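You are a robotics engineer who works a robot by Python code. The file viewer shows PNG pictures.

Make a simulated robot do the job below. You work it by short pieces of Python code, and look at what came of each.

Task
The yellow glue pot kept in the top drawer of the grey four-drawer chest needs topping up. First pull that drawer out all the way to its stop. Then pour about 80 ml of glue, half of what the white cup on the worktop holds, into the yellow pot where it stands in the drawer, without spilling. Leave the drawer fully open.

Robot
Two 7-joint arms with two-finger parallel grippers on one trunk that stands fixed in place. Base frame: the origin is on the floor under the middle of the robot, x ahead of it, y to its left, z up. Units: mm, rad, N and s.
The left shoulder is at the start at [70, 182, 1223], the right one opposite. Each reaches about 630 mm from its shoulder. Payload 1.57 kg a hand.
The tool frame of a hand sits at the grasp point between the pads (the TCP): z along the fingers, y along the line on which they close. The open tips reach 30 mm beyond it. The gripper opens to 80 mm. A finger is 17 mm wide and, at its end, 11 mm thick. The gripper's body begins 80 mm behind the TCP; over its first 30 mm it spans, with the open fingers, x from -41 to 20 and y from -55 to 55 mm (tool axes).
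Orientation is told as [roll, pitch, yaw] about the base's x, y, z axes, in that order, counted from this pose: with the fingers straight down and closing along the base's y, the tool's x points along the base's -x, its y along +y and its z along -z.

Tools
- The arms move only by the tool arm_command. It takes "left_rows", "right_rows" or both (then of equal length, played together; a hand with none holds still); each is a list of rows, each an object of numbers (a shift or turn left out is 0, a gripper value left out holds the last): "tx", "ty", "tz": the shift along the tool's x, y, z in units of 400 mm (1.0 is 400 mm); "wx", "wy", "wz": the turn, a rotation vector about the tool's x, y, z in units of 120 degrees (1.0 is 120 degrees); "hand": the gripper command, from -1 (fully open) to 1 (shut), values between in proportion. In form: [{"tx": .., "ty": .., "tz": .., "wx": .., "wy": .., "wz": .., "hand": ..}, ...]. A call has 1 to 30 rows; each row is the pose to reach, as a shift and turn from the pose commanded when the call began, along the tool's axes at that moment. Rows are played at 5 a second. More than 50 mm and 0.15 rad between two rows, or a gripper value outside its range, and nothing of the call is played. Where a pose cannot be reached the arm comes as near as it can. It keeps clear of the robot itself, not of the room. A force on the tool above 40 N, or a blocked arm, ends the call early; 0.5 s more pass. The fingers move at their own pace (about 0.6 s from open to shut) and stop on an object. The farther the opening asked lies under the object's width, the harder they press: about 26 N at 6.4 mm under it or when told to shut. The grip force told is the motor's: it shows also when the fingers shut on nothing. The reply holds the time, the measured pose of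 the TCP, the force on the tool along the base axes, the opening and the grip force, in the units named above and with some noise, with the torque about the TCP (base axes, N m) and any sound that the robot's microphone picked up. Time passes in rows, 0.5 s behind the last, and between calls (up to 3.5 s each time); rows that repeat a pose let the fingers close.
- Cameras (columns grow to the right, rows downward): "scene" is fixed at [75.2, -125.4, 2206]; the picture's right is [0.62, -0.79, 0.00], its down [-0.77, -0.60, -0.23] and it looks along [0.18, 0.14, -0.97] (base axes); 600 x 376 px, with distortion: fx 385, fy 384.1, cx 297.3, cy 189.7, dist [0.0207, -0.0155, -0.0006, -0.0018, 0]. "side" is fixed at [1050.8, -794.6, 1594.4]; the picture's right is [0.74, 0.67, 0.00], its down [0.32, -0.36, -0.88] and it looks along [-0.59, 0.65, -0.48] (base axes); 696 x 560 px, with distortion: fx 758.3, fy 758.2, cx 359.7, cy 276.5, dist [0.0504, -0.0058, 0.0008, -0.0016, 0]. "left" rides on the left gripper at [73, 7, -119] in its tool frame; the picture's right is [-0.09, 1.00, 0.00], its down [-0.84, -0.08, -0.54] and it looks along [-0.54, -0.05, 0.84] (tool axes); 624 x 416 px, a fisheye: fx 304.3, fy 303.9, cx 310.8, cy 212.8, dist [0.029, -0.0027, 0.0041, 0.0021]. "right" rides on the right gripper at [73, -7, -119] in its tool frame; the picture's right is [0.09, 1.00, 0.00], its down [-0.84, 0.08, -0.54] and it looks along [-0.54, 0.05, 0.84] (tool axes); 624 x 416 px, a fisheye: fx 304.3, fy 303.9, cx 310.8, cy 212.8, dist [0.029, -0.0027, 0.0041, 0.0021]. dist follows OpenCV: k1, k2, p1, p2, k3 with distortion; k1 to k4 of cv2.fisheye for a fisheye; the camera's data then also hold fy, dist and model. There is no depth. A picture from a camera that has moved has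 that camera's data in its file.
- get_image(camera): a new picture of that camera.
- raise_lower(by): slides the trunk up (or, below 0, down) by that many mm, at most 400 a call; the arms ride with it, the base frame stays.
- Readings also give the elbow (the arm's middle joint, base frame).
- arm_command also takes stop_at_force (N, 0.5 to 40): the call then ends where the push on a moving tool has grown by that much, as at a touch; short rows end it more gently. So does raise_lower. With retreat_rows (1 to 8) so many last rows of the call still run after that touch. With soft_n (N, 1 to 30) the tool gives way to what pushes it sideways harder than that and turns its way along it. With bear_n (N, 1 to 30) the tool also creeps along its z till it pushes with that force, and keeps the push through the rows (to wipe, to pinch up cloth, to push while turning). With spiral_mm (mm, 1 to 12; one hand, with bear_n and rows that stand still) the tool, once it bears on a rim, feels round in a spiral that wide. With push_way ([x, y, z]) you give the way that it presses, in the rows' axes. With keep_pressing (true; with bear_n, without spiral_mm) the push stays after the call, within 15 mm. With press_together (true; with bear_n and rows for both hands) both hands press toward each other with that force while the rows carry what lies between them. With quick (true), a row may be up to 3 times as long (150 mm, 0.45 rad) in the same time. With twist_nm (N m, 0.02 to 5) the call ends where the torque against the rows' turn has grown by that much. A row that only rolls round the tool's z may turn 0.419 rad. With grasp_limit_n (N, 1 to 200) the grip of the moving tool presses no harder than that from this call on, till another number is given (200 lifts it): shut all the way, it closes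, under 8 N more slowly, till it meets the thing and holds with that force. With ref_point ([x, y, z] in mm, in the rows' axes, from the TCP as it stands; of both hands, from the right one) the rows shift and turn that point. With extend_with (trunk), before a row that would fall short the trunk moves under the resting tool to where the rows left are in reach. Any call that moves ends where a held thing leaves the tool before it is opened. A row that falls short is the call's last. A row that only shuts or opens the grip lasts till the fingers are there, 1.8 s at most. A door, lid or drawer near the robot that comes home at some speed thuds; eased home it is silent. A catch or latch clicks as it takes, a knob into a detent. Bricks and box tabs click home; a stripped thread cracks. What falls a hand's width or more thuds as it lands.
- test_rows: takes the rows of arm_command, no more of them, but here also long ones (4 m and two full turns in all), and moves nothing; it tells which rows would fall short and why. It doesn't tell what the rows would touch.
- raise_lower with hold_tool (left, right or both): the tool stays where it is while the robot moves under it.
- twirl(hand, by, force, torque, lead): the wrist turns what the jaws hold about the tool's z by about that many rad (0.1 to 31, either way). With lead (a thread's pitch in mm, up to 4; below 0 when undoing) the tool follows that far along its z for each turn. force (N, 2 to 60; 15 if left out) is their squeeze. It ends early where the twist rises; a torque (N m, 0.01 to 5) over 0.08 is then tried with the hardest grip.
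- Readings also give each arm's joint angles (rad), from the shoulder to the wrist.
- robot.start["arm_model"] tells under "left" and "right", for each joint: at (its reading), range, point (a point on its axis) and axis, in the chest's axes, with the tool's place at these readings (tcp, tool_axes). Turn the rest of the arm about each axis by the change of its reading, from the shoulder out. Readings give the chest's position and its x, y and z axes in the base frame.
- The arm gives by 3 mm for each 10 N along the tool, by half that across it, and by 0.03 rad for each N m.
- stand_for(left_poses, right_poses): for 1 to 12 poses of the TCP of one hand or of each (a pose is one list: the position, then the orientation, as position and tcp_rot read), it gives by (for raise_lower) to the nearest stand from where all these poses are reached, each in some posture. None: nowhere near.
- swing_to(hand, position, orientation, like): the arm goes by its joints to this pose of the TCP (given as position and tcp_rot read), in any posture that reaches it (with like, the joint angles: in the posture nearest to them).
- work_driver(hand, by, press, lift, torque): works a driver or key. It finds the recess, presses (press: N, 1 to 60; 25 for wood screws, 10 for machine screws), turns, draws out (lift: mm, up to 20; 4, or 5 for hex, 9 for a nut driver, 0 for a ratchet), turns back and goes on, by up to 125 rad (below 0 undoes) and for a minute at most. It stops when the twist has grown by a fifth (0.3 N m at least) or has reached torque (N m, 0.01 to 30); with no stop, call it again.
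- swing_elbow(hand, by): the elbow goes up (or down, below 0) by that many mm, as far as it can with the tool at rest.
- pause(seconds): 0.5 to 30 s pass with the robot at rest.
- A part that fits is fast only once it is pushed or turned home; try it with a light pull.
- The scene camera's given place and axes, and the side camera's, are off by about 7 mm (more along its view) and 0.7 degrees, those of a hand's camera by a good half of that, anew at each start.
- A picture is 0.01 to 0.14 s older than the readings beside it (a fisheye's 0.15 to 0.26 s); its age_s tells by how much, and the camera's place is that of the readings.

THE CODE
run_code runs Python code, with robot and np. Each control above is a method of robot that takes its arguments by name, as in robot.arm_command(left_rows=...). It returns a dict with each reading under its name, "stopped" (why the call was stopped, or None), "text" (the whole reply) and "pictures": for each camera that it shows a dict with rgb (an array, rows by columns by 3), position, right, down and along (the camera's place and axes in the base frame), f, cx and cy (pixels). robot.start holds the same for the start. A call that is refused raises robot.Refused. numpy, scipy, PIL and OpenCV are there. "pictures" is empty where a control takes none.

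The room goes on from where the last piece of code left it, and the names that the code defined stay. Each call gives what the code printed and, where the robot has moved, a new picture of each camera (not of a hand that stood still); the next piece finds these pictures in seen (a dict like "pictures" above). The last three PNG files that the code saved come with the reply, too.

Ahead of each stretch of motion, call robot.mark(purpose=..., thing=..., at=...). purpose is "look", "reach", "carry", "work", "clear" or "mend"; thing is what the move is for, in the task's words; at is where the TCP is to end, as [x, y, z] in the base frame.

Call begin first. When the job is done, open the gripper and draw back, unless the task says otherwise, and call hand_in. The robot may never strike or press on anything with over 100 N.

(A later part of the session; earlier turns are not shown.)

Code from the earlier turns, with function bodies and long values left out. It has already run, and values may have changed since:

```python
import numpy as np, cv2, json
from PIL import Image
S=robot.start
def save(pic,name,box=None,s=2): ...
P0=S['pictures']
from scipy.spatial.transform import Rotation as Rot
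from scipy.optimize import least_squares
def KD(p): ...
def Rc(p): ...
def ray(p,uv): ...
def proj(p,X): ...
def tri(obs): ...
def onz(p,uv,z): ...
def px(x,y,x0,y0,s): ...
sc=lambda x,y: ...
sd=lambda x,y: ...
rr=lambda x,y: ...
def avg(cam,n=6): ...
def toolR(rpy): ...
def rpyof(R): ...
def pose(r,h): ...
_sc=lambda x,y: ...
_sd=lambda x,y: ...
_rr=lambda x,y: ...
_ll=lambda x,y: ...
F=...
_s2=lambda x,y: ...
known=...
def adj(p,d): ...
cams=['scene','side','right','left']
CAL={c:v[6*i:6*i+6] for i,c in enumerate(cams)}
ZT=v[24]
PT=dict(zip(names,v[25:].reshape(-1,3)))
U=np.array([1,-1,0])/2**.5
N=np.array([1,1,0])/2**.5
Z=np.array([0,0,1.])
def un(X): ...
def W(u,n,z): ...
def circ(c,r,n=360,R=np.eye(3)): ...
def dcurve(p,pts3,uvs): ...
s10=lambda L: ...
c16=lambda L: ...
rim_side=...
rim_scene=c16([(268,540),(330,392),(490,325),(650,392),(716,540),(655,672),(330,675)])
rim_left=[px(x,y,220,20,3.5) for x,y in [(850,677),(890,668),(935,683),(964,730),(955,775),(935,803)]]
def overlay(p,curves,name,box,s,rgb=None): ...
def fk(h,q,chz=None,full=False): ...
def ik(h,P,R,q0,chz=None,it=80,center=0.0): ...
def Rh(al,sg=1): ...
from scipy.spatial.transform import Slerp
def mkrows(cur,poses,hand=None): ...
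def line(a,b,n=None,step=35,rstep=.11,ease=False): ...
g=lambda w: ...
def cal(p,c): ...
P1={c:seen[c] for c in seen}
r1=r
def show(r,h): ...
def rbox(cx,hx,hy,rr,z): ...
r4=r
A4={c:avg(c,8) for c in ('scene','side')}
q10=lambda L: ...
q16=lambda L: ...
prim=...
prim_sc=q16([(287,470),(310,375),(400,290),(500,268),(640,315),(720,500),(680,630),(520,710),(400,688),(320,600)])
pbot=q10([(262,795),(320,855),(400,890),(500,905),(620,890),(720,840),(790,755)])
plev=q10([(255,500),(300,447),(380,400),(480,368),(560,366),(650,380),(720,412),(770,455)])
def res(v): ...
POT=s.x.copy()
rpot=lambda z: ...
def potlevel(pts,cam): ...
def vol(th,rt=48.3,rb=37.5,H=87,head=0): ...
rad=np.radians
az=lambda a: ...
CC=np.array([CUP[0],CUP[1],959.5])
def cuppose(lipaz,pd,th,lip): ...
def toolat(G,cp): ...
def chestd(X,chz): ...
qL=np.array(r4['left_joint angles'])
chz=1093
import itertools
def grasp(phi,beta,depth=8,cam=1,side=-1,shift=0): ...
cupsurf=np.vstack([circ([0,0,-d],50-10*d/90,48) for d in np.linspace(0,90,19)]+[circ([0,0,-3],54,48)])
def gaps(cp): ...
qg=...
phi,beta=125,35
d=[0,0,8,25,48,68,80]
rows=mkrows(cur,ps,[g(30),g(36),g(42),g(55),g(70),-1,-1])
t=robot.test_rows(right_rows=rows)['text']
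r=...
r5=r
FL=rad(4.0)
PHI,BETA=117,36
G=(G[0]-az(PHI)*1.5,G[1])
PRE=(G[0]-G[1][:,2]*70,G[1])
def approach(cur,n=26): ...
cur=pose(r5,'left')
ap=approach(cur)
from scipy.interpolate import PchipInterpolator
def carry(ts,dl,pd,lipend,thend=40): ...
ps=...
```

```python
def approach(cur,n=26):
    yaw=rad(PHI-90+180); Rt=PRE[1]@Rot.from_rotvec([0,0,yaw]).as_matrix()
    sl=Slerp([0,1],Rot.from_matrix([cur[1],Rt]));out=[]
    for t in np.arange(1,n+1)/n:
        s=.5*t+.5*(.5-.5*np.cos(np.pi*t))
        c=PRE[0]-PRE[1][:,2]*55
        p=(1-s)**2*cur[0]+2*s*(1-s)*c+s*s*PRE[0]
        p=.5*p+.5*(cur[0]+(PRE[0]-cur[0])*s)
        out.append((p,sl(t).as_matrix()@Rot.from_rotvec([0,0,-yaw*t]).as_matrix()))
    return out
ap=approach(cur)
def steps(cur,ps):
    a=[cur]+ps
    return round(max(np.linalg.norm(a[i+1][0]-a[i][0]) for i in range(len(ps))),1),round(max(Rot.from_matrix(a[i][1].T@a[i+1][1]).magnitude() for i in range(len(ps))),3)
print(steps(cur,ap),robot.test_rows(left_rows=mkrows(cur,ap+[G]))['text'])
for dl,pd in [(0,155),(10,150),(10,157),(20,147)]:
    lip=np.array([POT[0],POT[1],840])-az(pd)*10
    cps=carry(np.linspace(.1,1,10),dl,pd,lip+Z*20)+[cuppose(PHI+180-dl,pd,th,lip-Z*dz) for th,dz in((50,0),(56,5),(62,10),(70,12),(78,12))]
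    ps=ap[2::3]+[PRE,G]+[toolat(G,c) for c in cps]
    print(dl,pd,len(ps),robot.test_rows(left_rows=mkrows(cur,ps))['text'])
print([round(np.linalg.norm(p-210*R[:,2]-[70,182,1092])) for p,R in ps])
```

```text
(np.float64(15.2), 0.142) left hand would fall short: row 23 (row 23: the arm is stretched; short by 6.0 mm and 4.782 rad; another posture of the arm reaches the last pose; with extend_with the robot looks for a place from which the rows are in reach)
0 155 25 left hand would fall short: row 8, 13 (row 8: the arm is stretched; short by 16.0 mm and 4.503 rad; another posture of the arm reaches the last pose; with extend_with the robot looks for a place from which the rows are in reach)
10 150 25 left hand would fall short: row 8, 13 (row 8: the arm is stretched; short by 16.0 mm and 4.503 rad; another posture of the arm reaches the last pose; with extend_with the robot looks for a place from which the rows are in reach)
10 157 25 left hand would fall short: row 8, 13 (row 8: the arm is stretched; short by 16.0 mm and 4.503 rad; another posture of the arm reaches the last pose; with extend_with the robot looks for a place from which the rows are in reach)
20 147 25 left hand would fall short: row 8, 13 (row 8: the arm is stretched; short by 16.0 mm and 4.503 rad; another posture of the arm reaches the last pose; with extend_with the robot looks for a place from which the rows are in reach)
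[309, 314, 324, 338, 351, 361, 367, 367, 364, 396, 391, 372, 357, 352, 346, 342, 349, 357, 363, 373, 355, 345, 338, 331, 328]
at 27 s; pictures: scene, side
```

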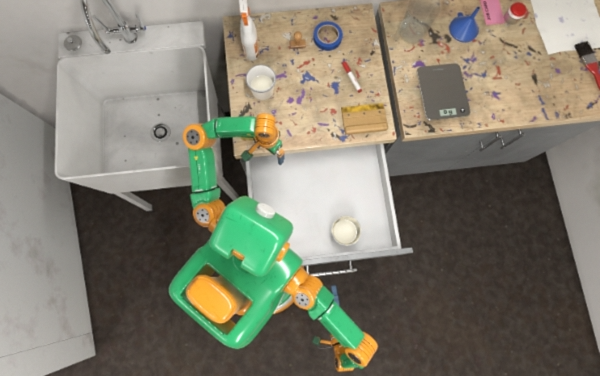

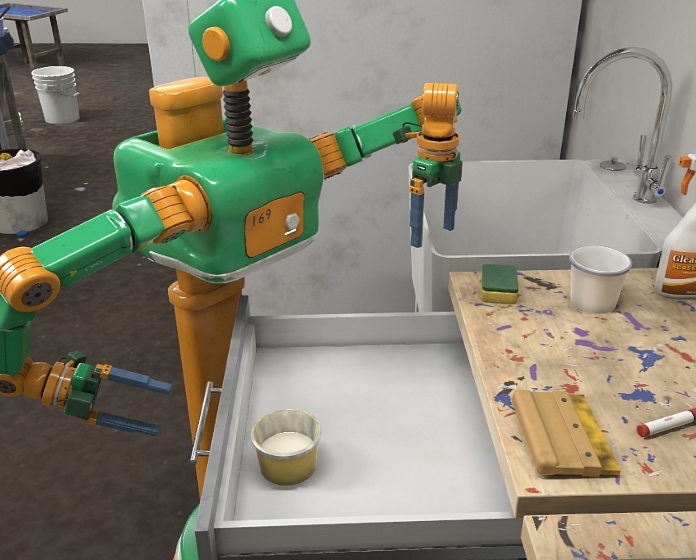

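```python
def mkrows(cur,poses,hand=None):
    p0,R=cur;rows=[];last=np.zeros(3)
    for i,(p,r_) in enumerate(poses):
        t=R.T@(np.array(p)-p0)/400;w=Rot.from_matrix(R.T@r_).as_rotvec();a=np.linalg.norm(w)
        if a>1e-6:
            w2=w*(1-2*np.pi/a)
            if np.linalg.norm(w2-last)<np.linalg.norm(w-last): w=w2
        last=w
        d=dict(zip(('tx','ty','tz','wx','wy','wz'),map(float,np.r_[t,w/np.radians(120)])))
        if hand is not None: d['hand']=float(hand[i] if np.ndim(hand) else hand)
        rows.append(d)
    return rows
print(steps(cur,ap),robot.test_rows(left_rows=mkrows(cur,ap+[G]))['text'])
ww=np.array([[x[k] for k in('wx','wy','wz')] for x in mkrows(cur,ap)])*rad(120);print(np.linalg.norm(np.diff(ww,axis=0),axis=1).max())
for dl,pd in [(0,150),(0,155),(10,145),(10,150),(10,157),(20,147)]:
    lip=np.array([POT[0],POT[1],840])-az(pd)*10
    cps=carry(np.linspace(.1,1,10),dl,pd,lip+Z*20)+[cuppose(PHI+180-dl,pd,th,lip-Z*dz) for th,dz in((50,0),(56,5),(62,10),(70,12),(78,12))]
    ps=ap[2::3]+[PRE,G]+[toolat(G,c) for c in cps]
    print(dl,pd,len(ps),robot.test_rows(left_rows=mkrows(cur,ps))['text'])
```

```text
(np.float64(15.2), 0.142) every row is in reach
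0.16348656388843638
0 150 25 every row is in reach
0 155 25 every row is in reach
10 145 25 every row is in reach
10 150 25 every row is in reach
10 157 25 every row is in reach
20 147 25 every row is in reach
at 27 s; pictures: scene, side
```

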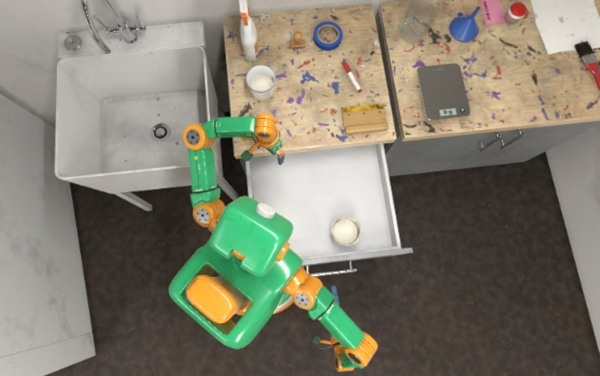

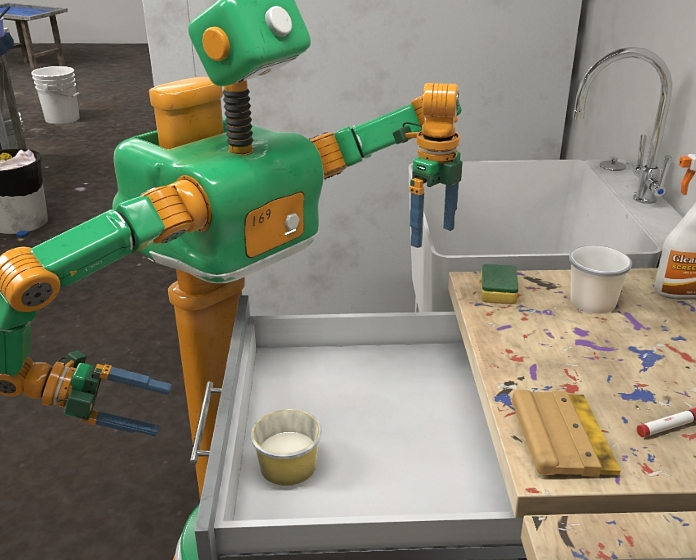

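```python
ap=approach(cur,29)
robot.mark(purpose='reach',thing='white cup',at=G[0].tolist())
r=robot.arm_command(left_rows=mkrows(cur,ap,np.clip(np.linspace(-1.3,g(34)+.3,29),-1,g(34))))
show(r,'left');r6=r
p,R=pose(r,'left');print(p-PRE[0],np.degrees(Rot.from_matrix(R@PRE[1].T).as_rotvec()))
A6={c:avg(c,6) for c in('left','side')};C6={c:cal(A6[c],c) for c in A6}
def tipsof(p,R,w): return np.array([p+R@[x,y,30] for x in(-8.5,0,8.5) for y in (-w/2-11,-w/2,w/2,w/2+11)])
overlay(C6['left'],[circ(CC,49.4,120),circ([CC[0],CC[1],ZT+37],41.5,120),tipsof(p,R,34)],'a.png',(100,0,500,330),3)
```

```text
stopped None
time_s: 33.3
left_position: [481.3, 422.6, 1007.4]
left_tcp_rot: [0.088, 0.632, -2.623]
left_ft_force: [0.1, -0.8, 0.2]
left_moment: [-0.04, -0.02, -0.02]
left_grip_width: 33.7
left_finger_force: 0.0
left_joint angles: [2.009, 1.175, -1.805, 1.283, -1.751, 1.213, 0.613]
left_elbow: [166.7, 373.8, 1132.6]
left joints allow a turn about the tool's z of: [3.491, -2.269]
chest position: [1.1, -0.2, 1091.2]
un [  41.51  639.15 1007.4 ] F [ 0.64 -0.49  0.2 ]
[-0.93  2.37  0.28] [ 0.08 -0.31 -0.25]
at 33 s; pictures: scene, left, side, a.png
```

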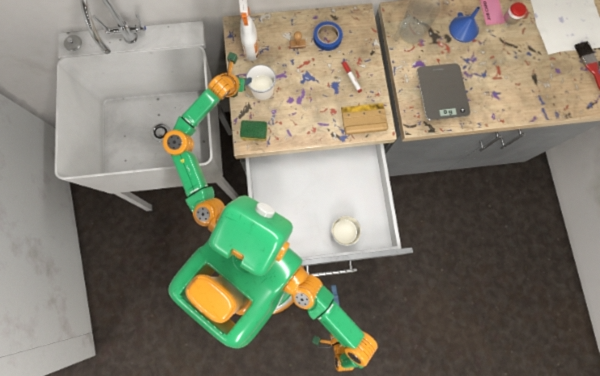

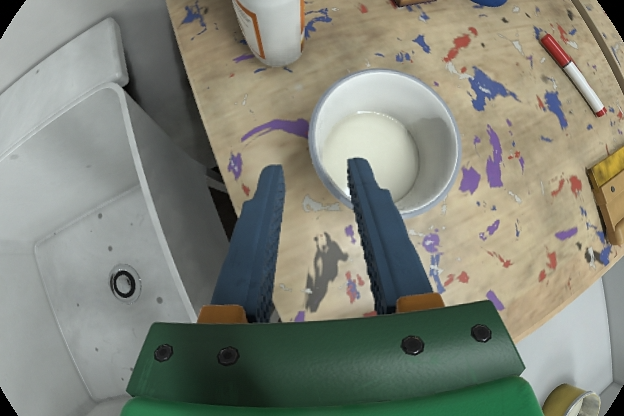

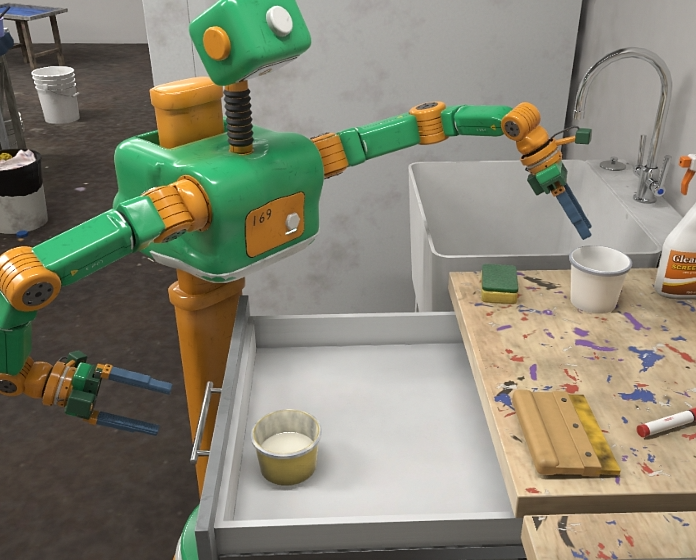

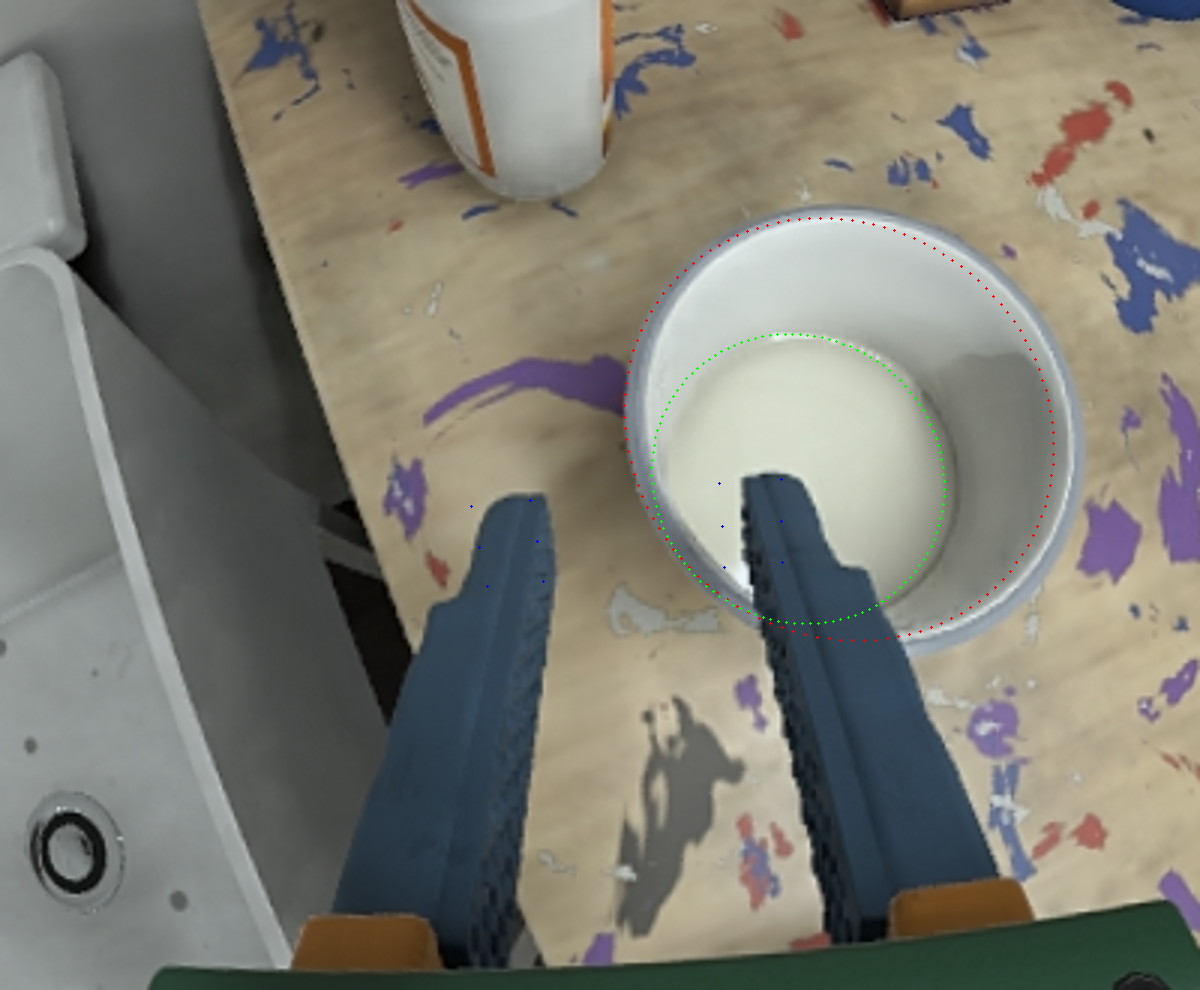

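```python
views={'scene':('scene',A4['scene']),'side':('side',A4['side']),'r0':('right',P0['right']),'l0':('left',P0['left']),'l1':('left',P1['left']),'l6':('left',A6['left']),'r1':('right',P1['right'])}
uu,nn=np.meshgrid(np.arange(-40,600,1.),np.arange(1000,400,-1.))
def ortho(p,z):
    X=uu.reshape(-1,1)*U+nn.reshape(-1,1)*N+Z*z;q=proj(p,X).astype(np.float32)
    return cv2.remap(p['rgb'],q[:,0].reshape(uu.shape),q[:,1].reshape(uu.shape),cv2.INTER_CUBIC)
OR={k:ortho(cal(p,c),ZT) for k,(c,p) in views.items() if k!='r1'}
Image.fromarray(np.vstack([np.hstack([OR[k] for k in('scene','side','r0')]),np.hstack([OR[k] for k in('l0','l1','l6')])])).save('a.png')
save(A6['left'],'b.png',(230,130,410,230),7)
save(P0['left'],'c.png',(180,130,460,230),5)
```

```text
at 33 s; pictures: a.png, b.png, c.png
```

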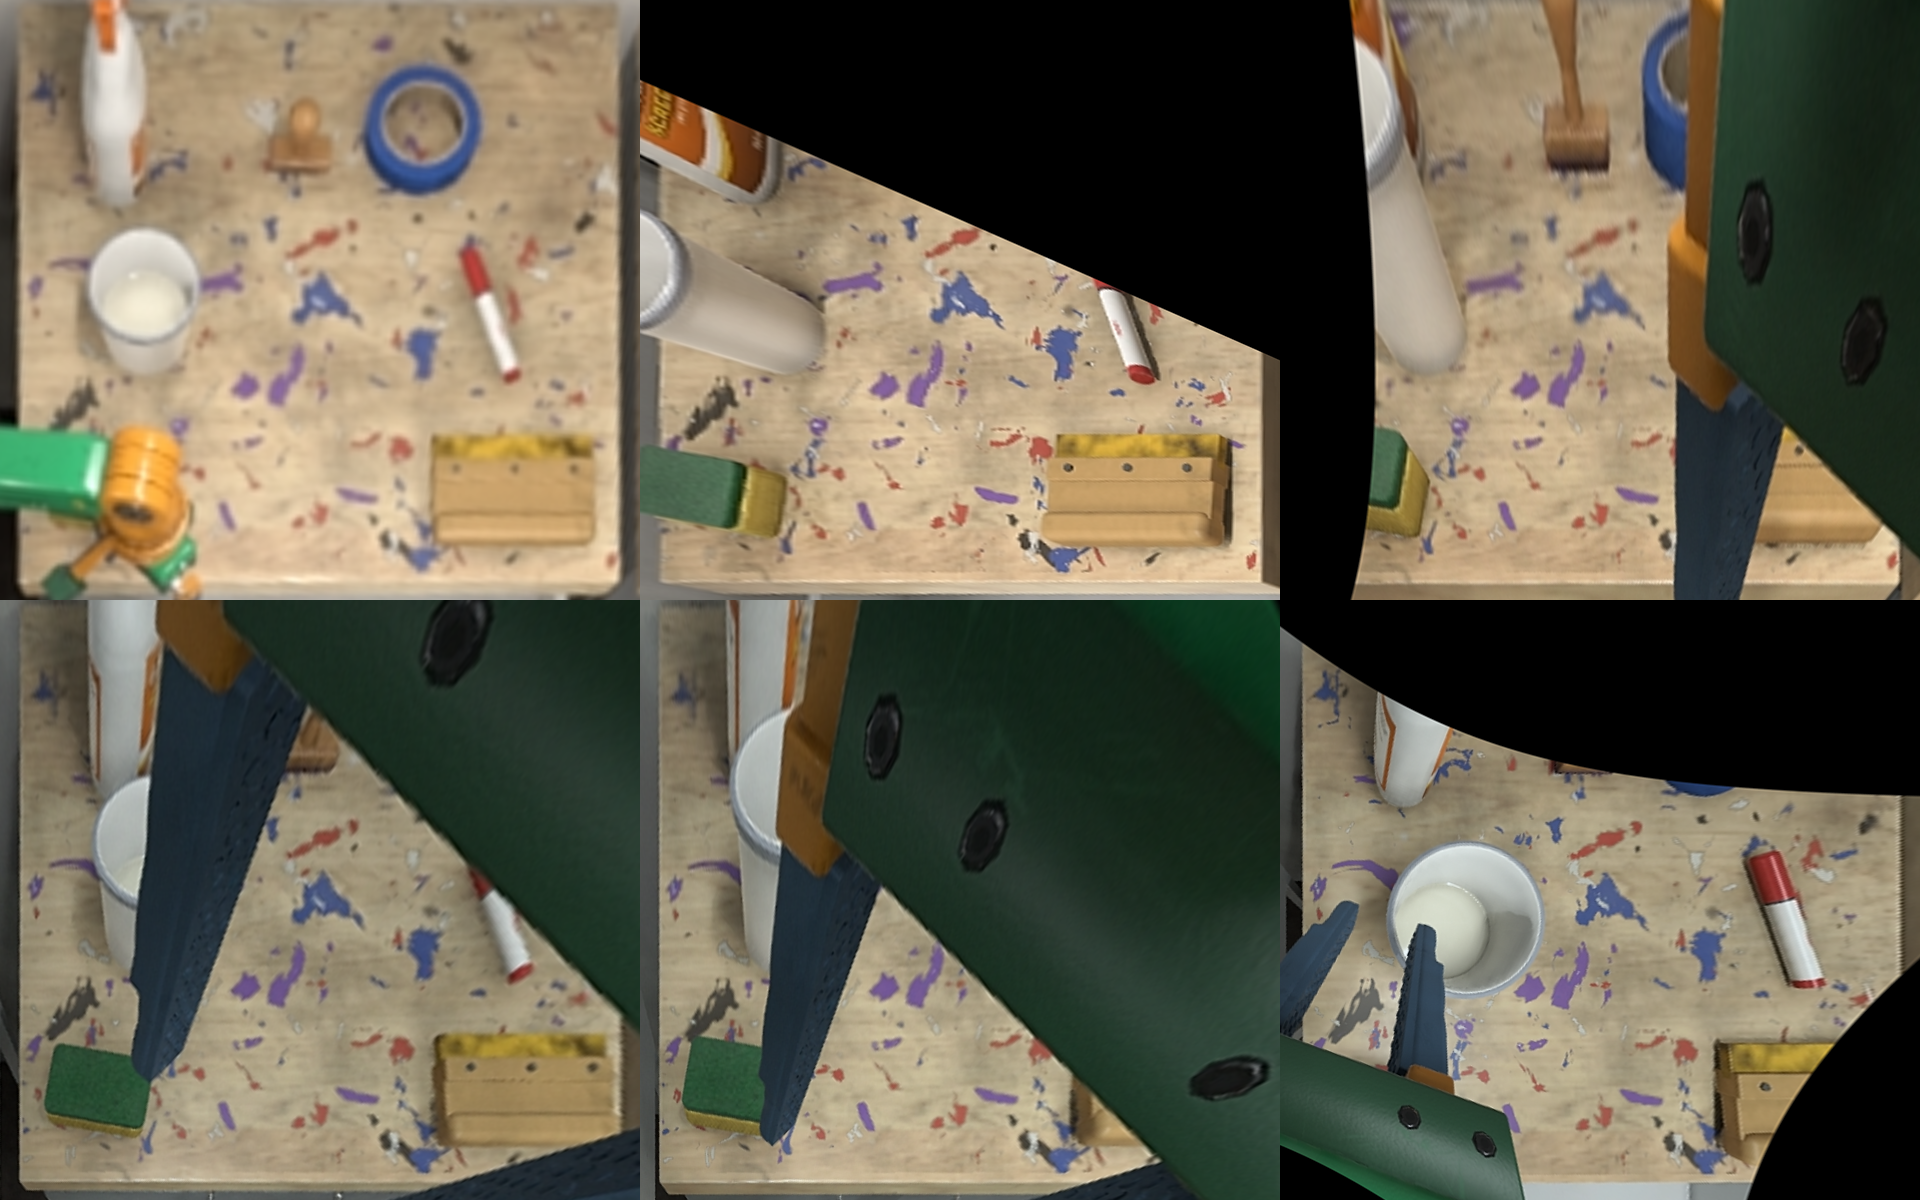

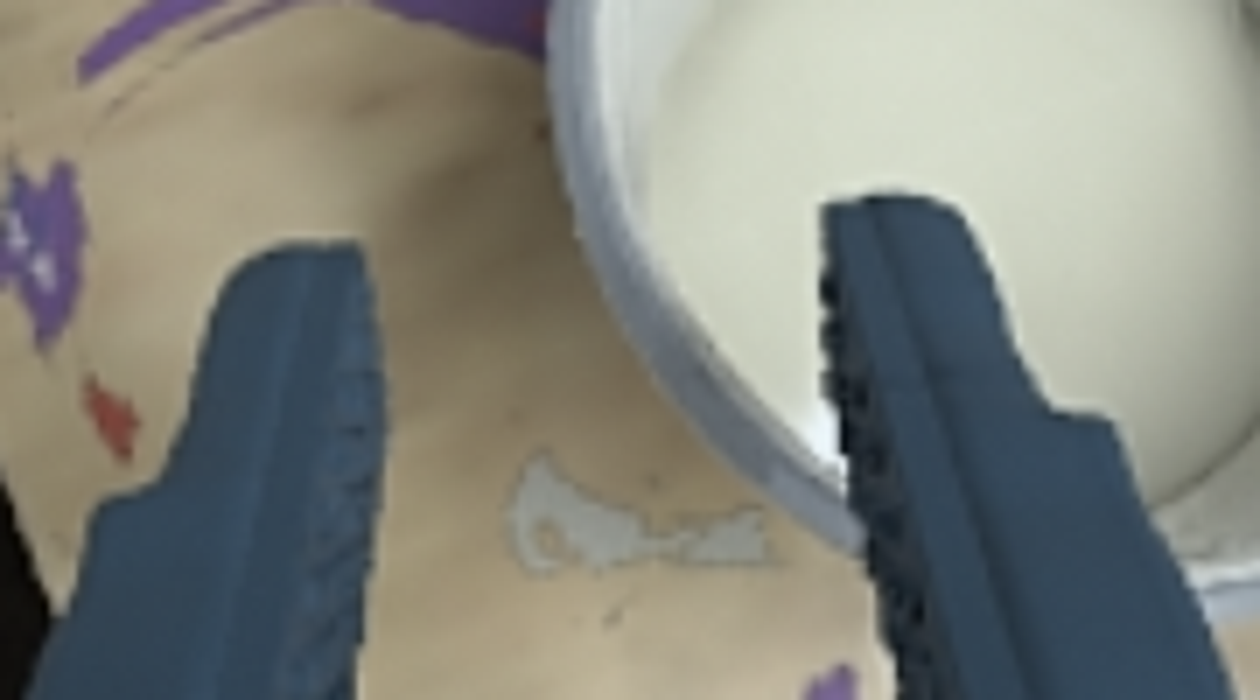

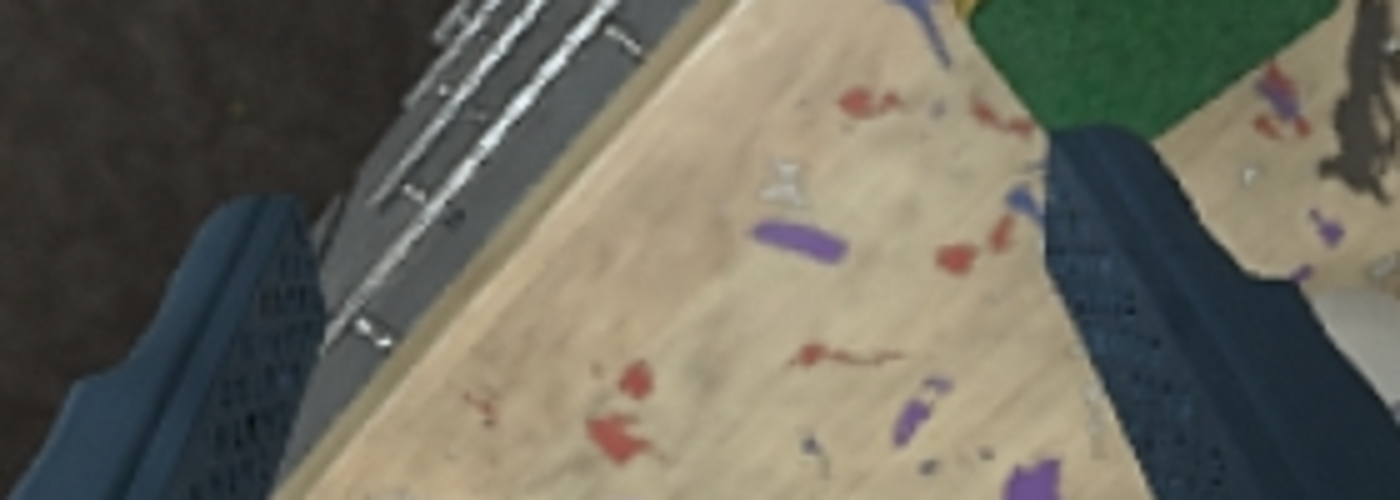

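```python
feat=[(246,387),(287,375),(322,298),(322,242),(271,229),(423,353),(398,447),(357,497),(313,515),(227,516),(246,445),(181,428),(74,410),(36,287),(45,90),(66,264),(192,475),(247,475),(420,557),(205,392),(170,162),(404,250),(574,398),(545,388),(322,385),(105,420),(200,540),(228,230)]
def prep(a): 
    a=a.astype(np.float32);return cv2.GaussianBlur(a,(0,0),1.5)/(cv2.GaussianBlur(a,(0,0),25)+5)
PO={k:prep(v) for k,v in OR.items()}
def match(T,I,x,y,h,s=10):
    if y-h-s<0 or x-h-s<0 or y+h+s>=600 or x+h+s>=640: return None
    M=cv2.matchTemplate(I[y-h-s:y+h+s+1,x-h-s:x+h+s+1],T,cv2.TM_CCOEFF_NORMED);j,i=np.unravel_index(M.argmax(),M.shape)
    if M.max()<.8 or min(i,j)==0 or max(i,j)==2*s:return None
    sub=lambda a,b,c:.5*(a-c)/(a-2*b+c)
    return x+i-s+sub(*M[j,i-1:i+2]),y+j-s+sub(*M[j-1:j+2,i])
OBS=[]
for x,y in feat:
    best=[]
    for ref in('l0','l6','side'):
        h=17;T=PO[ref][y-h:y+h+1,x-h:x+h+1];o=[]
        for k in PO:
            m=match(T,PO[k],x,y,h)
            if m: o.append((k,proj(cal(views[k][1],views[k][0]),W(m[0]-40,1000-m[1],ZT))))
        if len(o)>len(best):best=o
    if len(best)>=3: OBS.append((best,1,W(x-40,1000-y,ZT)))
print(len(OBS),[len(o[0]) for o in OBS])
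mp={'scene':'scene','side':'side','right':'r0','left':'l0'}
ex={'hR':[('r1',px(589,797,100,0,3))],'h2R':[('r1',px(210,660,100,0,3))]}
for n in('FL','hL','hR','h2L','h2R','mk'): OBS.append(([(mp[c],np.array(uv)) for c,uv in F[n][0]]+ex.get(n,[]),0,PT[n]))
p6,R6=pose(r6,'left');p1,R1=pose(r1,'right')
def toolcam(p,pp):
    q=dict(p);P,R=pp;q['position']=R.T@(np.array(p['position'])-P)
    for k in('right','down','along'):q[k]=R.T@np.array(p[k])
    return q
TC={'left':toolcam(P0['left'],pose(S,'left')),'right':toolcam(P0['right'],pose(S,'right'))}
print(TC['left']['position'],toolcam(A6['left'],(p6,R6))['position'],TC['left']['along'],toolcam(A6['left'],(p6,R6))['along'],TC['right']['position'])
TC['left']['position']=np.array([73.,7,-119]);TC['right']['position']=np.array([73.,-7,-119])
tipobs=[('left',px(362,243,230,130,7),-16.85),('left',px(820,203,230,130,7),16.85),('left',px(301,198,180,130,5),-39.95),('left',px(1047,131,180,130,5),39.95),
        ('right',px(506,463,100,0,3),-19.95),('right',px(743,483,100,0,3),19.95)]
vk=list(views);hv=[k for k in vk if k not in('scene','side')]
known2=known+[('side',(587.5,237.0),p6+R6@[0,22,30])]
def res(v):
    cc={c:v[6*i:6*i+6] for i,c in enumerate(cams)};pv={k:v[24+6*i:30+6*i] for i,k in enumerate(hv)};o=24+6*len(hv)
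    C={k:adj(p,cc[c]+pv.get(k,0)) for k,(c,p) in views.items()}
    zt,tx,ty=v[o:o+3];X=v[o+3:].reshape(-1,3);r=[]
    for i,c in enumerate(cams):
        k=1 if i<2 else .6
        r+=list(cc[c][:3]/(np.array([4,4,8])*k))+list(cc[c][3:]/(0.008*k))
    for k in hv: r+=list(pv[k][:3]/.9)+list(pv[k][3:]/.0025)
    r+=[(tx-8.5)/1,ty/1]
    for k in vk:
        ii=[(i,uv) for i,ob in enumerate(OBS) for kk,uv in ob[0] if kk==k]
        r+=list(((np.atleast_2d(proj(C[k],X[[i for i,_ in ii]]))-np.array([uv for _,uv in ii]))/np.array([[.25 if OBS[i][1] else .7] for i,_ in ii])).ravel())
    r+=[(x[2]-zt)/.1 for x,ob in zip(X,OBS) if ob[1]]
    for c,uv,x in known2: r+=list((proj(C[c],x)-uv)/1.0)
    for c,uv,y in tipobs: r+=list((proj(adj(TC[c],cc[c]),[tx,y+np.sign(y)*ty,30])-uv)/.7)
    return np.array(r)
v0=np.r_[np.concatenate([CAL[c] for c in cams]),np.zeros(6*len(hv)),ZT,8.5,0,np.concatenate([o[2] for o in OBS])]
sol=least_squares(res,v0,loss='soft_l1',x_scale='jac',max_nfev=40)
v=sol.x;CALold=CAL;CAL={c:v[6*i:6*i+6] for i,c in enumerate(cams)};PV={k:v[24+6*i:30+6*i] for i,k in enumerate(hv)};o=24+6*len(hv)
for c in cams: print(c,CAL[c][:3],np.degrees(CAL[c][3:]))
for c in hv: print(c,PV[c][:3],np.degrees(PV[c][3:]))
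print(v[o:o+3],np.sqrt(np.mean(sol.fun**2)),sol.fun[-26:]);ZT=v[o]
save(A6['left'],'a.png',(295,55,475,235),7)
```

```text
24 [6, 6, 5, 5, 4, 4, 4, 6, 6, 5, 6, 5, 4, 3, 4, 4, 6, 5, 3, 3, 5, 3, 4, 4]
[  73.2    6.8 -119.4] [  73.83    6.95 -118.56] [-0.54 -0.05  0.84] [-0.54 -0.05  0.84] [  72.15   -6.99 -120.17]
scene [ 2.12 -0.18 -2.04] [ 0.35 -0.57  0.47]
side [ 2.11 -5.07 18.19] [0.34 0.05 0.1 ]
right [2.56 2.88 3.25] [ 0.03 -0.18  0.04]
left [-3.31  1.9  -0.23] [-0.07 -0.24 -0.17]
r0 [-0.2  -0.13 -0.13] [-0.02 -0.01  0.01]
l0 [0.27 0.15 0.28] [-0.03 -0.11  0.02]
l1 [ 0.77  0.63 -0.57] [ 0.03 -0.06 -0.06]
l6 [0.13 0.18 0.41] [ 0.03 -0.    0.  ]
r1 [-0.03  0.    0.02] [0. 0. 0.]
[870.08   8.03   0.78] 0.46670071317379835 [ 0.6  -0.03  0.36  0.27 -0.26 -0.13  0.29 -0.36 -0.26 -0.34  0.13 -1.17 -0.53 -0.38 -0.28  0.07 -0.05  0.18 -0.21 -0.78 -0.09  0.05  0.37  0.07
 -0.13  0.11]
at 33 s; pictures: a.png
```

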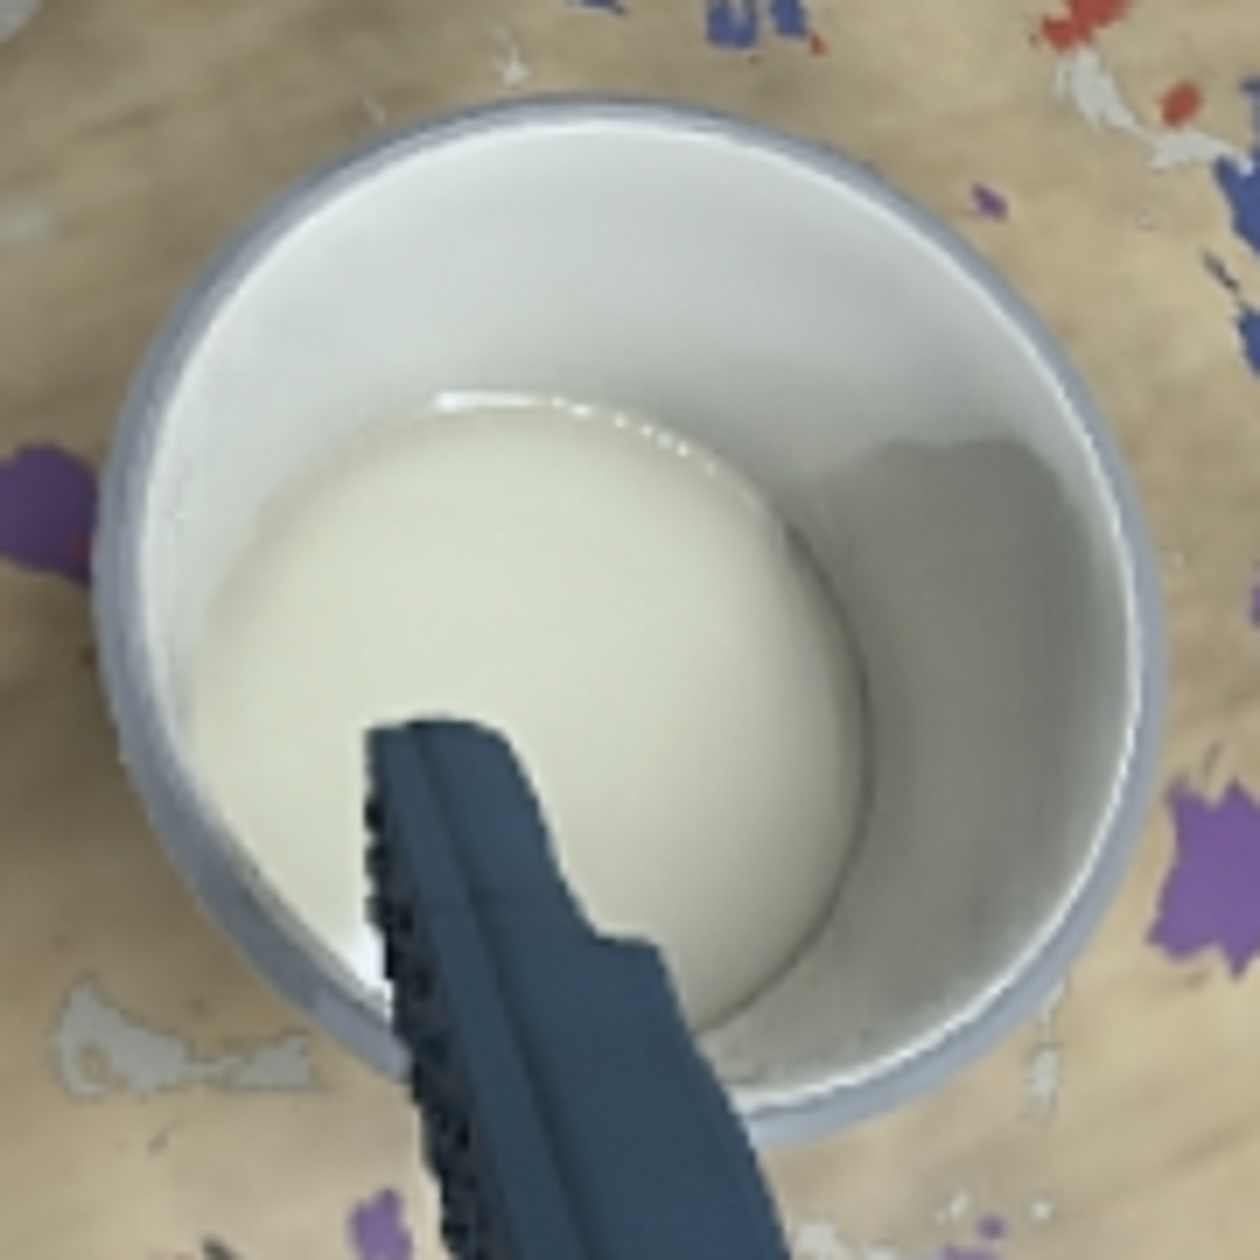

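```python
from scipy.ndimage import map_coordinates, gaussian_filter1d
def edges(p,curve,sign,hw=2.5,chan=None,minG=4,mask=None):
    # subpixel edges along the outward normal of a projected closed curve
    q=proj(p,curve);a=p['rgb'].astype(float);I=a.mean(2) if chan is None else a@np.array(chan)
    t=np.roll(q,-1,0)-np.roll(q,1,0);t/=np.linalg.norm(t,axis=1)[:,None];n=np.stack([t[:,1],-t[:,0]],1)
    if np.mean(np.sum(n*(q-q.mean(0)),1))<0:n=-n
    s=np.arange(-hw-1.5,hw+1.51,.1);out=[]
    for qi,ni,ti in zip(q,n,t):
        if mask is not None and not mask(qi):continue
        pr=np.mean([map_coordinates(I,[(qi[1]+k*ti[1]+s*ni[1]),(qi[0]+k*ti[0]+s*ni[0])],order=1) for k in(-1,0,1)],0)
        gr=sign*gaussian_filter1d(pr,4,order=1)*10;gr[np.abs(s)>hw]=-99;i=gr.argmax()
        if gr[i]>minG and abs(s[i])<hw-.15:out.append(qi+s[i]*ni)
    return np.array(out)
cl=adj(A6['left'],CAL['left']+PV['l6']);cs=cal(A4['side'],'side');cc_=cal(A4['scene'],'scene');cl1=adj(P1['left'],CAL['left']+PV['l1']);cl0=adj(P0['left'],CAL['left']+PV['l0'])
l7=lambda L:[px(x,y,295,55,7) for x,y in L]
rin=l7([(138,560),(175,385),(300,215),(450,135),(600,116),(780,150),(950,250),(1090,440),(1142,670),(1095,860),(970,1015),(780,1105),(165,740)])
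rout=l7([(93,560),(150,350),(300,180),(450,108),(600,92),(790,130),(960,228),(1110,430),(1167,670),(1120,880),(990,1042),(790,1143),(125,760),(220,935),(380,1075)])
lev=l7([(195,650),(240,535),(330,442),(470,393),(600,402),(700,446),(790,527),(850,630),(872,750),(850,870),(790,968),(710,1032)])
side_out=s10([(191,272),(823,335),(560,467),(400,440),(700,455),(270,378)])
wallL=s10([(208,420),(207,520),(206,620)]);wallR=s10([(768,450),(735,555),(706,640),(680,715)])
def wallres(p,c,rt,rb,pts):
    out=[]
    for uv in pts:
        o,d=ray(p,uv);t=np.linspace(-80,80,321)+(np.array([c[0],c[1],915])-o)@d;X=o+t[:,None]*d
        out.append(np.min(np.hypot(X[:,0]-c[0],X[:,1]-c[1])-(rb+(rt-rb)*(X[:,2]-ZT)/(c[2]-ZT))))
    return np.array(out)
def res(v):
    c=v[:3];co=[v[0],v[1],v[2]-v[6]]
    return np.r_[dcurve(cs,circ(c,v[3]),rim_side)*.7,dcurve(cc_,circ(c,v[3]),rim_scene)*.7,dcurve(cl0,circ(c,v[3]),rim_left)*.5,dcurve(cl,circ(c,v[3]),rin),dcurve(cl,circ(co,v[5]),rout),dcurve(cl,circ([v[0],v[1],v[7]],v[8]),lev),wallres(cs,c,v[9],v[4],wallL+wallR)*.5]
s=least_squares(res,[545,396,960,49,40,53,3,905,41,50],diff_step=1e-4);print(s.x);print(np.round(s.fun,1));CUP2=s.x.copy()
def res(v):
    c=v[:3]
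    return np.r_[dcurve(cs,circ(c,v[3]),prim),dcurve(cc_,circ(c,v[3]),prim_sc),dcurve(cs,circ([v[0],v[1],v[4]],v[5]),pbot)]
s=least_squares(res,POT,diff_step=1e-4);POT=s.x.copy();print(POT,un(POT[:3]))
LV0,e=potlevel(plev,cs);print(LV0,rpot(LV0))
overlay(cl,[circ(POT[:3],POT[3],90)],'a.png',(520,360,624,416),8)
```

```text
[545.23 394.17 960.04  49.67  40.58  53.71   2.15 905.33  41.8   50.8 ]
[-0.3 -0.6 -0.1  0.1  0.2 -0.6 -0.7 -0.3 -0.2 -0.1 -0.3  0.   0.1  0.2 -0.2 -0.1 -0.1  0.   0.4  0.3 -0.5  0.   0.4  0.3 -0.2 -0.4  0.   0.2 -0.1
  0.   0.2 -0.2  0.2 -0.1 -0.1  0.5  0.4 -0.1 -0.7 -0.6 -0.  -0.   0.3  0.8  0.   0.2 -0.1 -0.7 -0.1  0.   0.6  0.7 -0.1  0.   0.3  0.1  0.2  0.1
 -0.2 -0.1 -0.1 -0.2 -0.1  0.  -0.2 -0.3 -0.4  0.   0.3  0.3  0.2]
[ 330.32 -174.89  797.42   50.56  727.25   45.02] [357.24 109.91 797.42]
757.4984881735617 45.84014623881529
at 33 s; pictures: a.png
```

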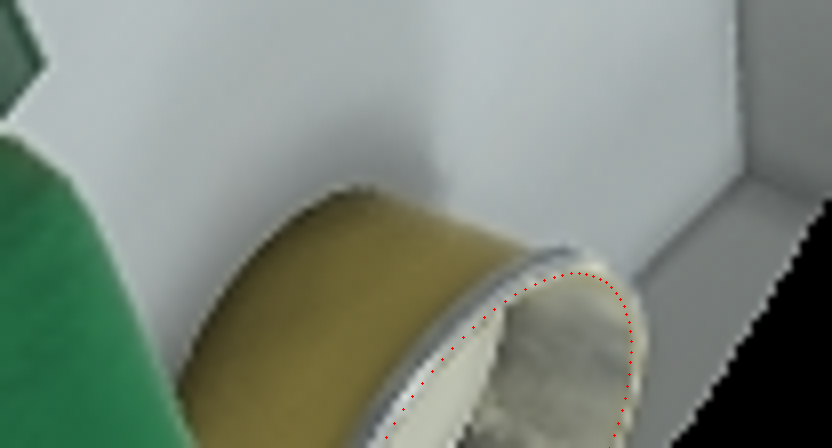

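```python
CC=np.array([CUP2[0],CUP2[1],CUP2[2]])
G=grasp(PHI,BETA,depth=11,shift=1.5); G=(G[0]-az(PHI)*1.7,G[1])
rb=robot.pause(seconds=2);show(rb,'left')
cur=((pose(rb,'left')[0]+p6)/2,Rot.from_matrix([pose(rb,'left')[1],R6]).mean().as_matrix())
robot.mark(purpose='reach',thing='white cup',at=G[0].tolist())
ps=line(cur,G,7,ease=True)
r=robot.arm_command(left_rows=mkrows(cur,ps,[g(34),g(30),g(30),g(26),g(26),g(22),g(22)]));show(r,'left');r7=r
p,R=pose(r,'left');print(p-G[0],np.degrees(Rot.from_matrix(R@G[1].T).as_rotvec()))
A7={c:avg(c,6) for c in('left','side')};C7={c:cal(A7[c],c) for c in A7}
overlay(C7['left'],[circ(CC,49.67,120),circ([CC[0],CC[1],905.3],41.8,120),tipsof(p,R,22)],'a.png',(250,70,550,330),4)
```

```text
stopped None
time_s: 35.3
left_position: [481.2, 422.7, 1007.3]
left_tcp_rot: [0.087, 0.629, -2.62]
left_ft_force: [0.5, -0.1, -0.3]
left_mean force: [0.05, -0.03, -0.14]
left_moment: [-0.01, 0.01, -0.02]
left_grip_width: 33.7
left_finger_force: 0.0
left_joint angles: [2.007, 1.175, -1.805, 1.281, -1.749, 1.213, 0.611]
left_elbow: [166.7, 373.8, 1132.6]
chest position: [1.1, -0.2, 1091.2]
un [  41.37  639.15 1007.3 ] F [ 0.42  0.28 -0.3 ]
stopped None
time_s: 37.1
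left_position: [519.9, 432.4, 950.7]
left_tcp_rot: [0.087, 0.622, -2.617]
left_ft_force: [0.3, -0.4, 0.3]
left_moment: [0.0, 0.0, 0.0]
left_grip_width: 21.7
left_finger_force: 0.0
left_joint angles: [1.778, 0.997, -1.805, 0.949, -1.665, 0.995, 0.501]
left_elbow: [206.0, 354.7, 1113.1]
left joints allow a turn about the tool's z of: [3.491, -2.443]
chest position: [1.5, -0.2, 1091.2]
un [ 61.87 673.38 950.7 ] F [ 0.49 -0.07  0.3 ]
[-0.73 -1.06 -0.46] [-0.16  0.21  0.13]
at 37 s; pictures: scene, left, side, a.png
```

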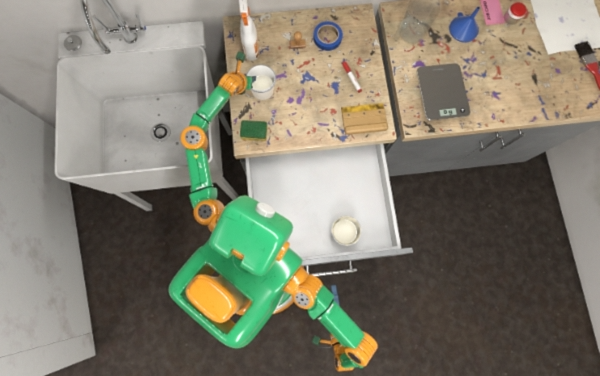

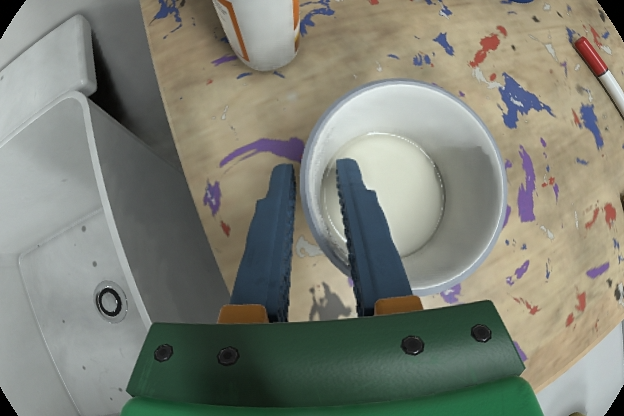

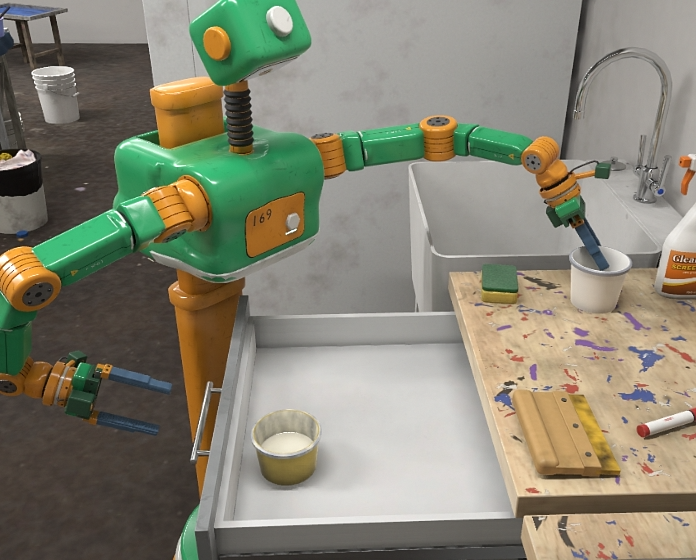

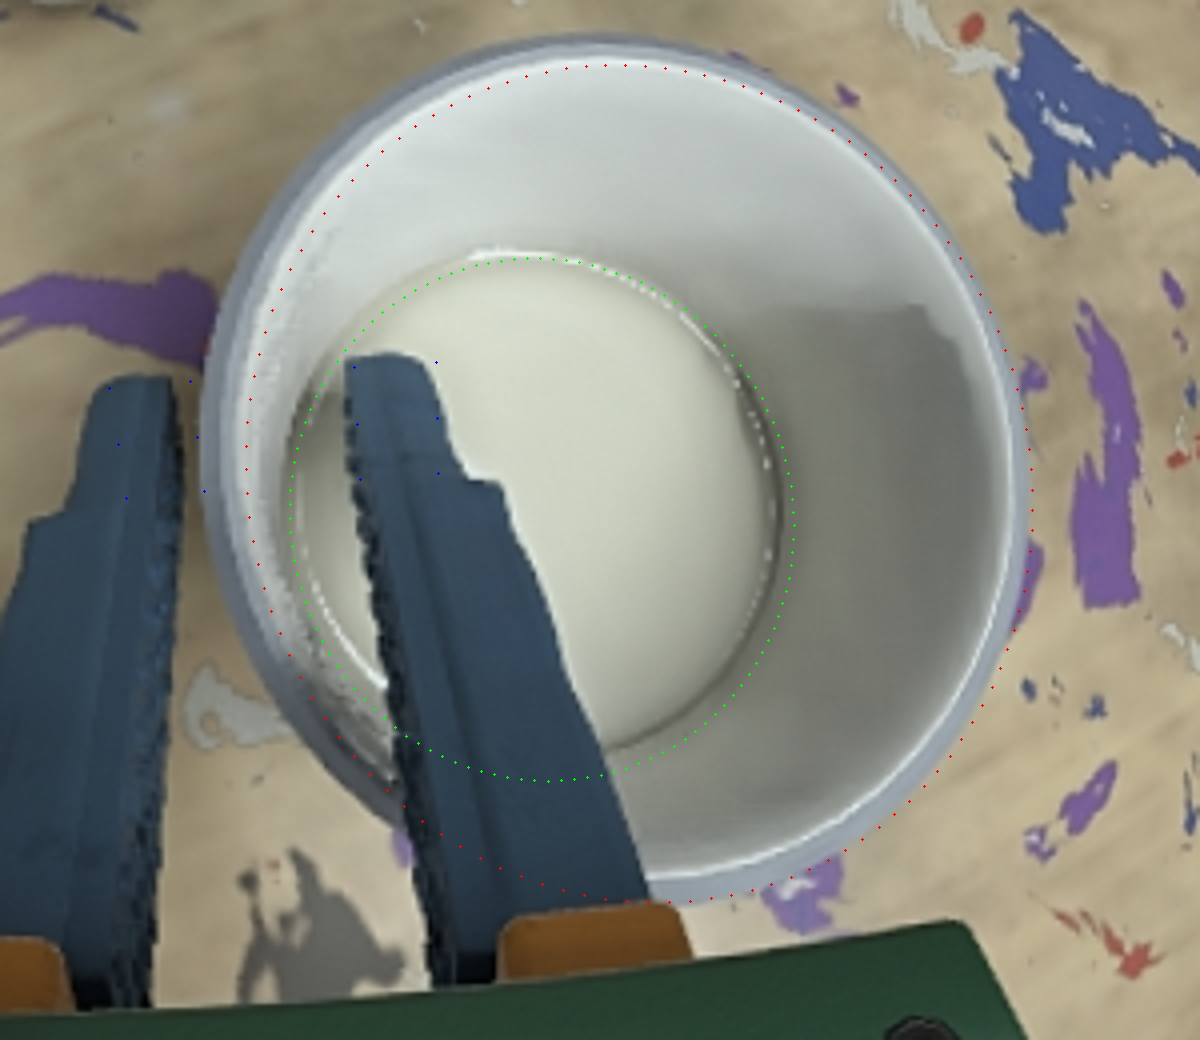

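```python
p7,R7=pose(r7,'left')
t7=toolcam(A7['left'],(p7,R7));print(t7['position'],np.round(t7['along'],4).tolist(),np.round(TC['left']['along'],4).tolist(),np.round(toolcam(A6['left'],(p6,R6))['along'],4).tolist())
def tcam(pic):
    q=adj(TC['left'],CAL['left']);q['rgb']=pic['rgb'];return q
def wcam(pic,pp):
    q=tcam(pic);P,R=pp;q['position']=P+R@q['position']
    for k in('right','down','along'):q[k]=R@q[k]
    return q
def fmask(q): # not on the fingers or the body
    return not (q[1]>295 or (q[1]>225 and q[0]<385+(q[1]-225)*.5))
def fitcup(pic,c0,Rc0,rings=None,verbose=True,mask=fmask,hw=(6,3,2)):
    cam=tcam(pic);c=np.array(c0,float);Rm=Rc0.copy();r1_,r2_,d2=rings or RING
    for h in hw:
        e1=edges(cam,circ(c,r1_,150,Rm),-1,h,mask=mask,minG=5)
        def res(v):
            R_=Rm@Rot.from_rotvec([v[3]-1,v[4]-1,0]).as_matrix()
            return dcurve(cam,circ(v[:3],r1_,720,R_),e1)
        s=least_squares(res,np.r_[c,1,1],loss='cauchy',f_scale=.3,x_scale=[1,1,1,.01,.01])
        c=s.x[:3];Rm=Rm@Rot.from_rotvec([s.x[3]-1,s.x[4]-1,0]).as_matrix()
    if verbose: print('n',len(e1),'med',np.round(np.median(np.abs(s.fun)),3))
    return c,Rm
RING=(49.67,53.71,2.15)
cT,RT=fitcup(A7['left'],R7.T@(CC-p7),R7.T)
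print(cT,R7.T@(CC-p7),p7+R7@cT,np.degrees((R7@RT)[:2,2]))
cT6,RT6=fitcup(A6['left'],R6.T@(CC-p6),R6.T,mask=lambda q:not(q[1]>175 and 325<q[0]<408))
print(p6+R6@cT6,np.degrees((R6@RT6)[:2,2]))
overlay(tcam(A7['left']),[circ(cT,49.67,120,RT),circ(cT-RT[:,2]*54.7,41.8,120,RT),tipsof(np.zeros(3),np.eye(3),22)],'a.png',(250,70,550,330),4)
```

```text
[  74.77    5.29 -118.52] [-0.5408, -0.0513, 0.8396] [-0.5394, -0.0501, 0.8406] [-0.5413, -0.0484, 0.8395]
n 117 med 0.192
[ 6.78 45.27  0.68] [ 7.7  46.12 -1.97] [545.64 395.12 957.3 ] [-0.89  2.6 ]
n 118 med 0.096
[544.78 394.03 959.72] [-0.2  -0.09]
at 37 s; pictures: a.png
```

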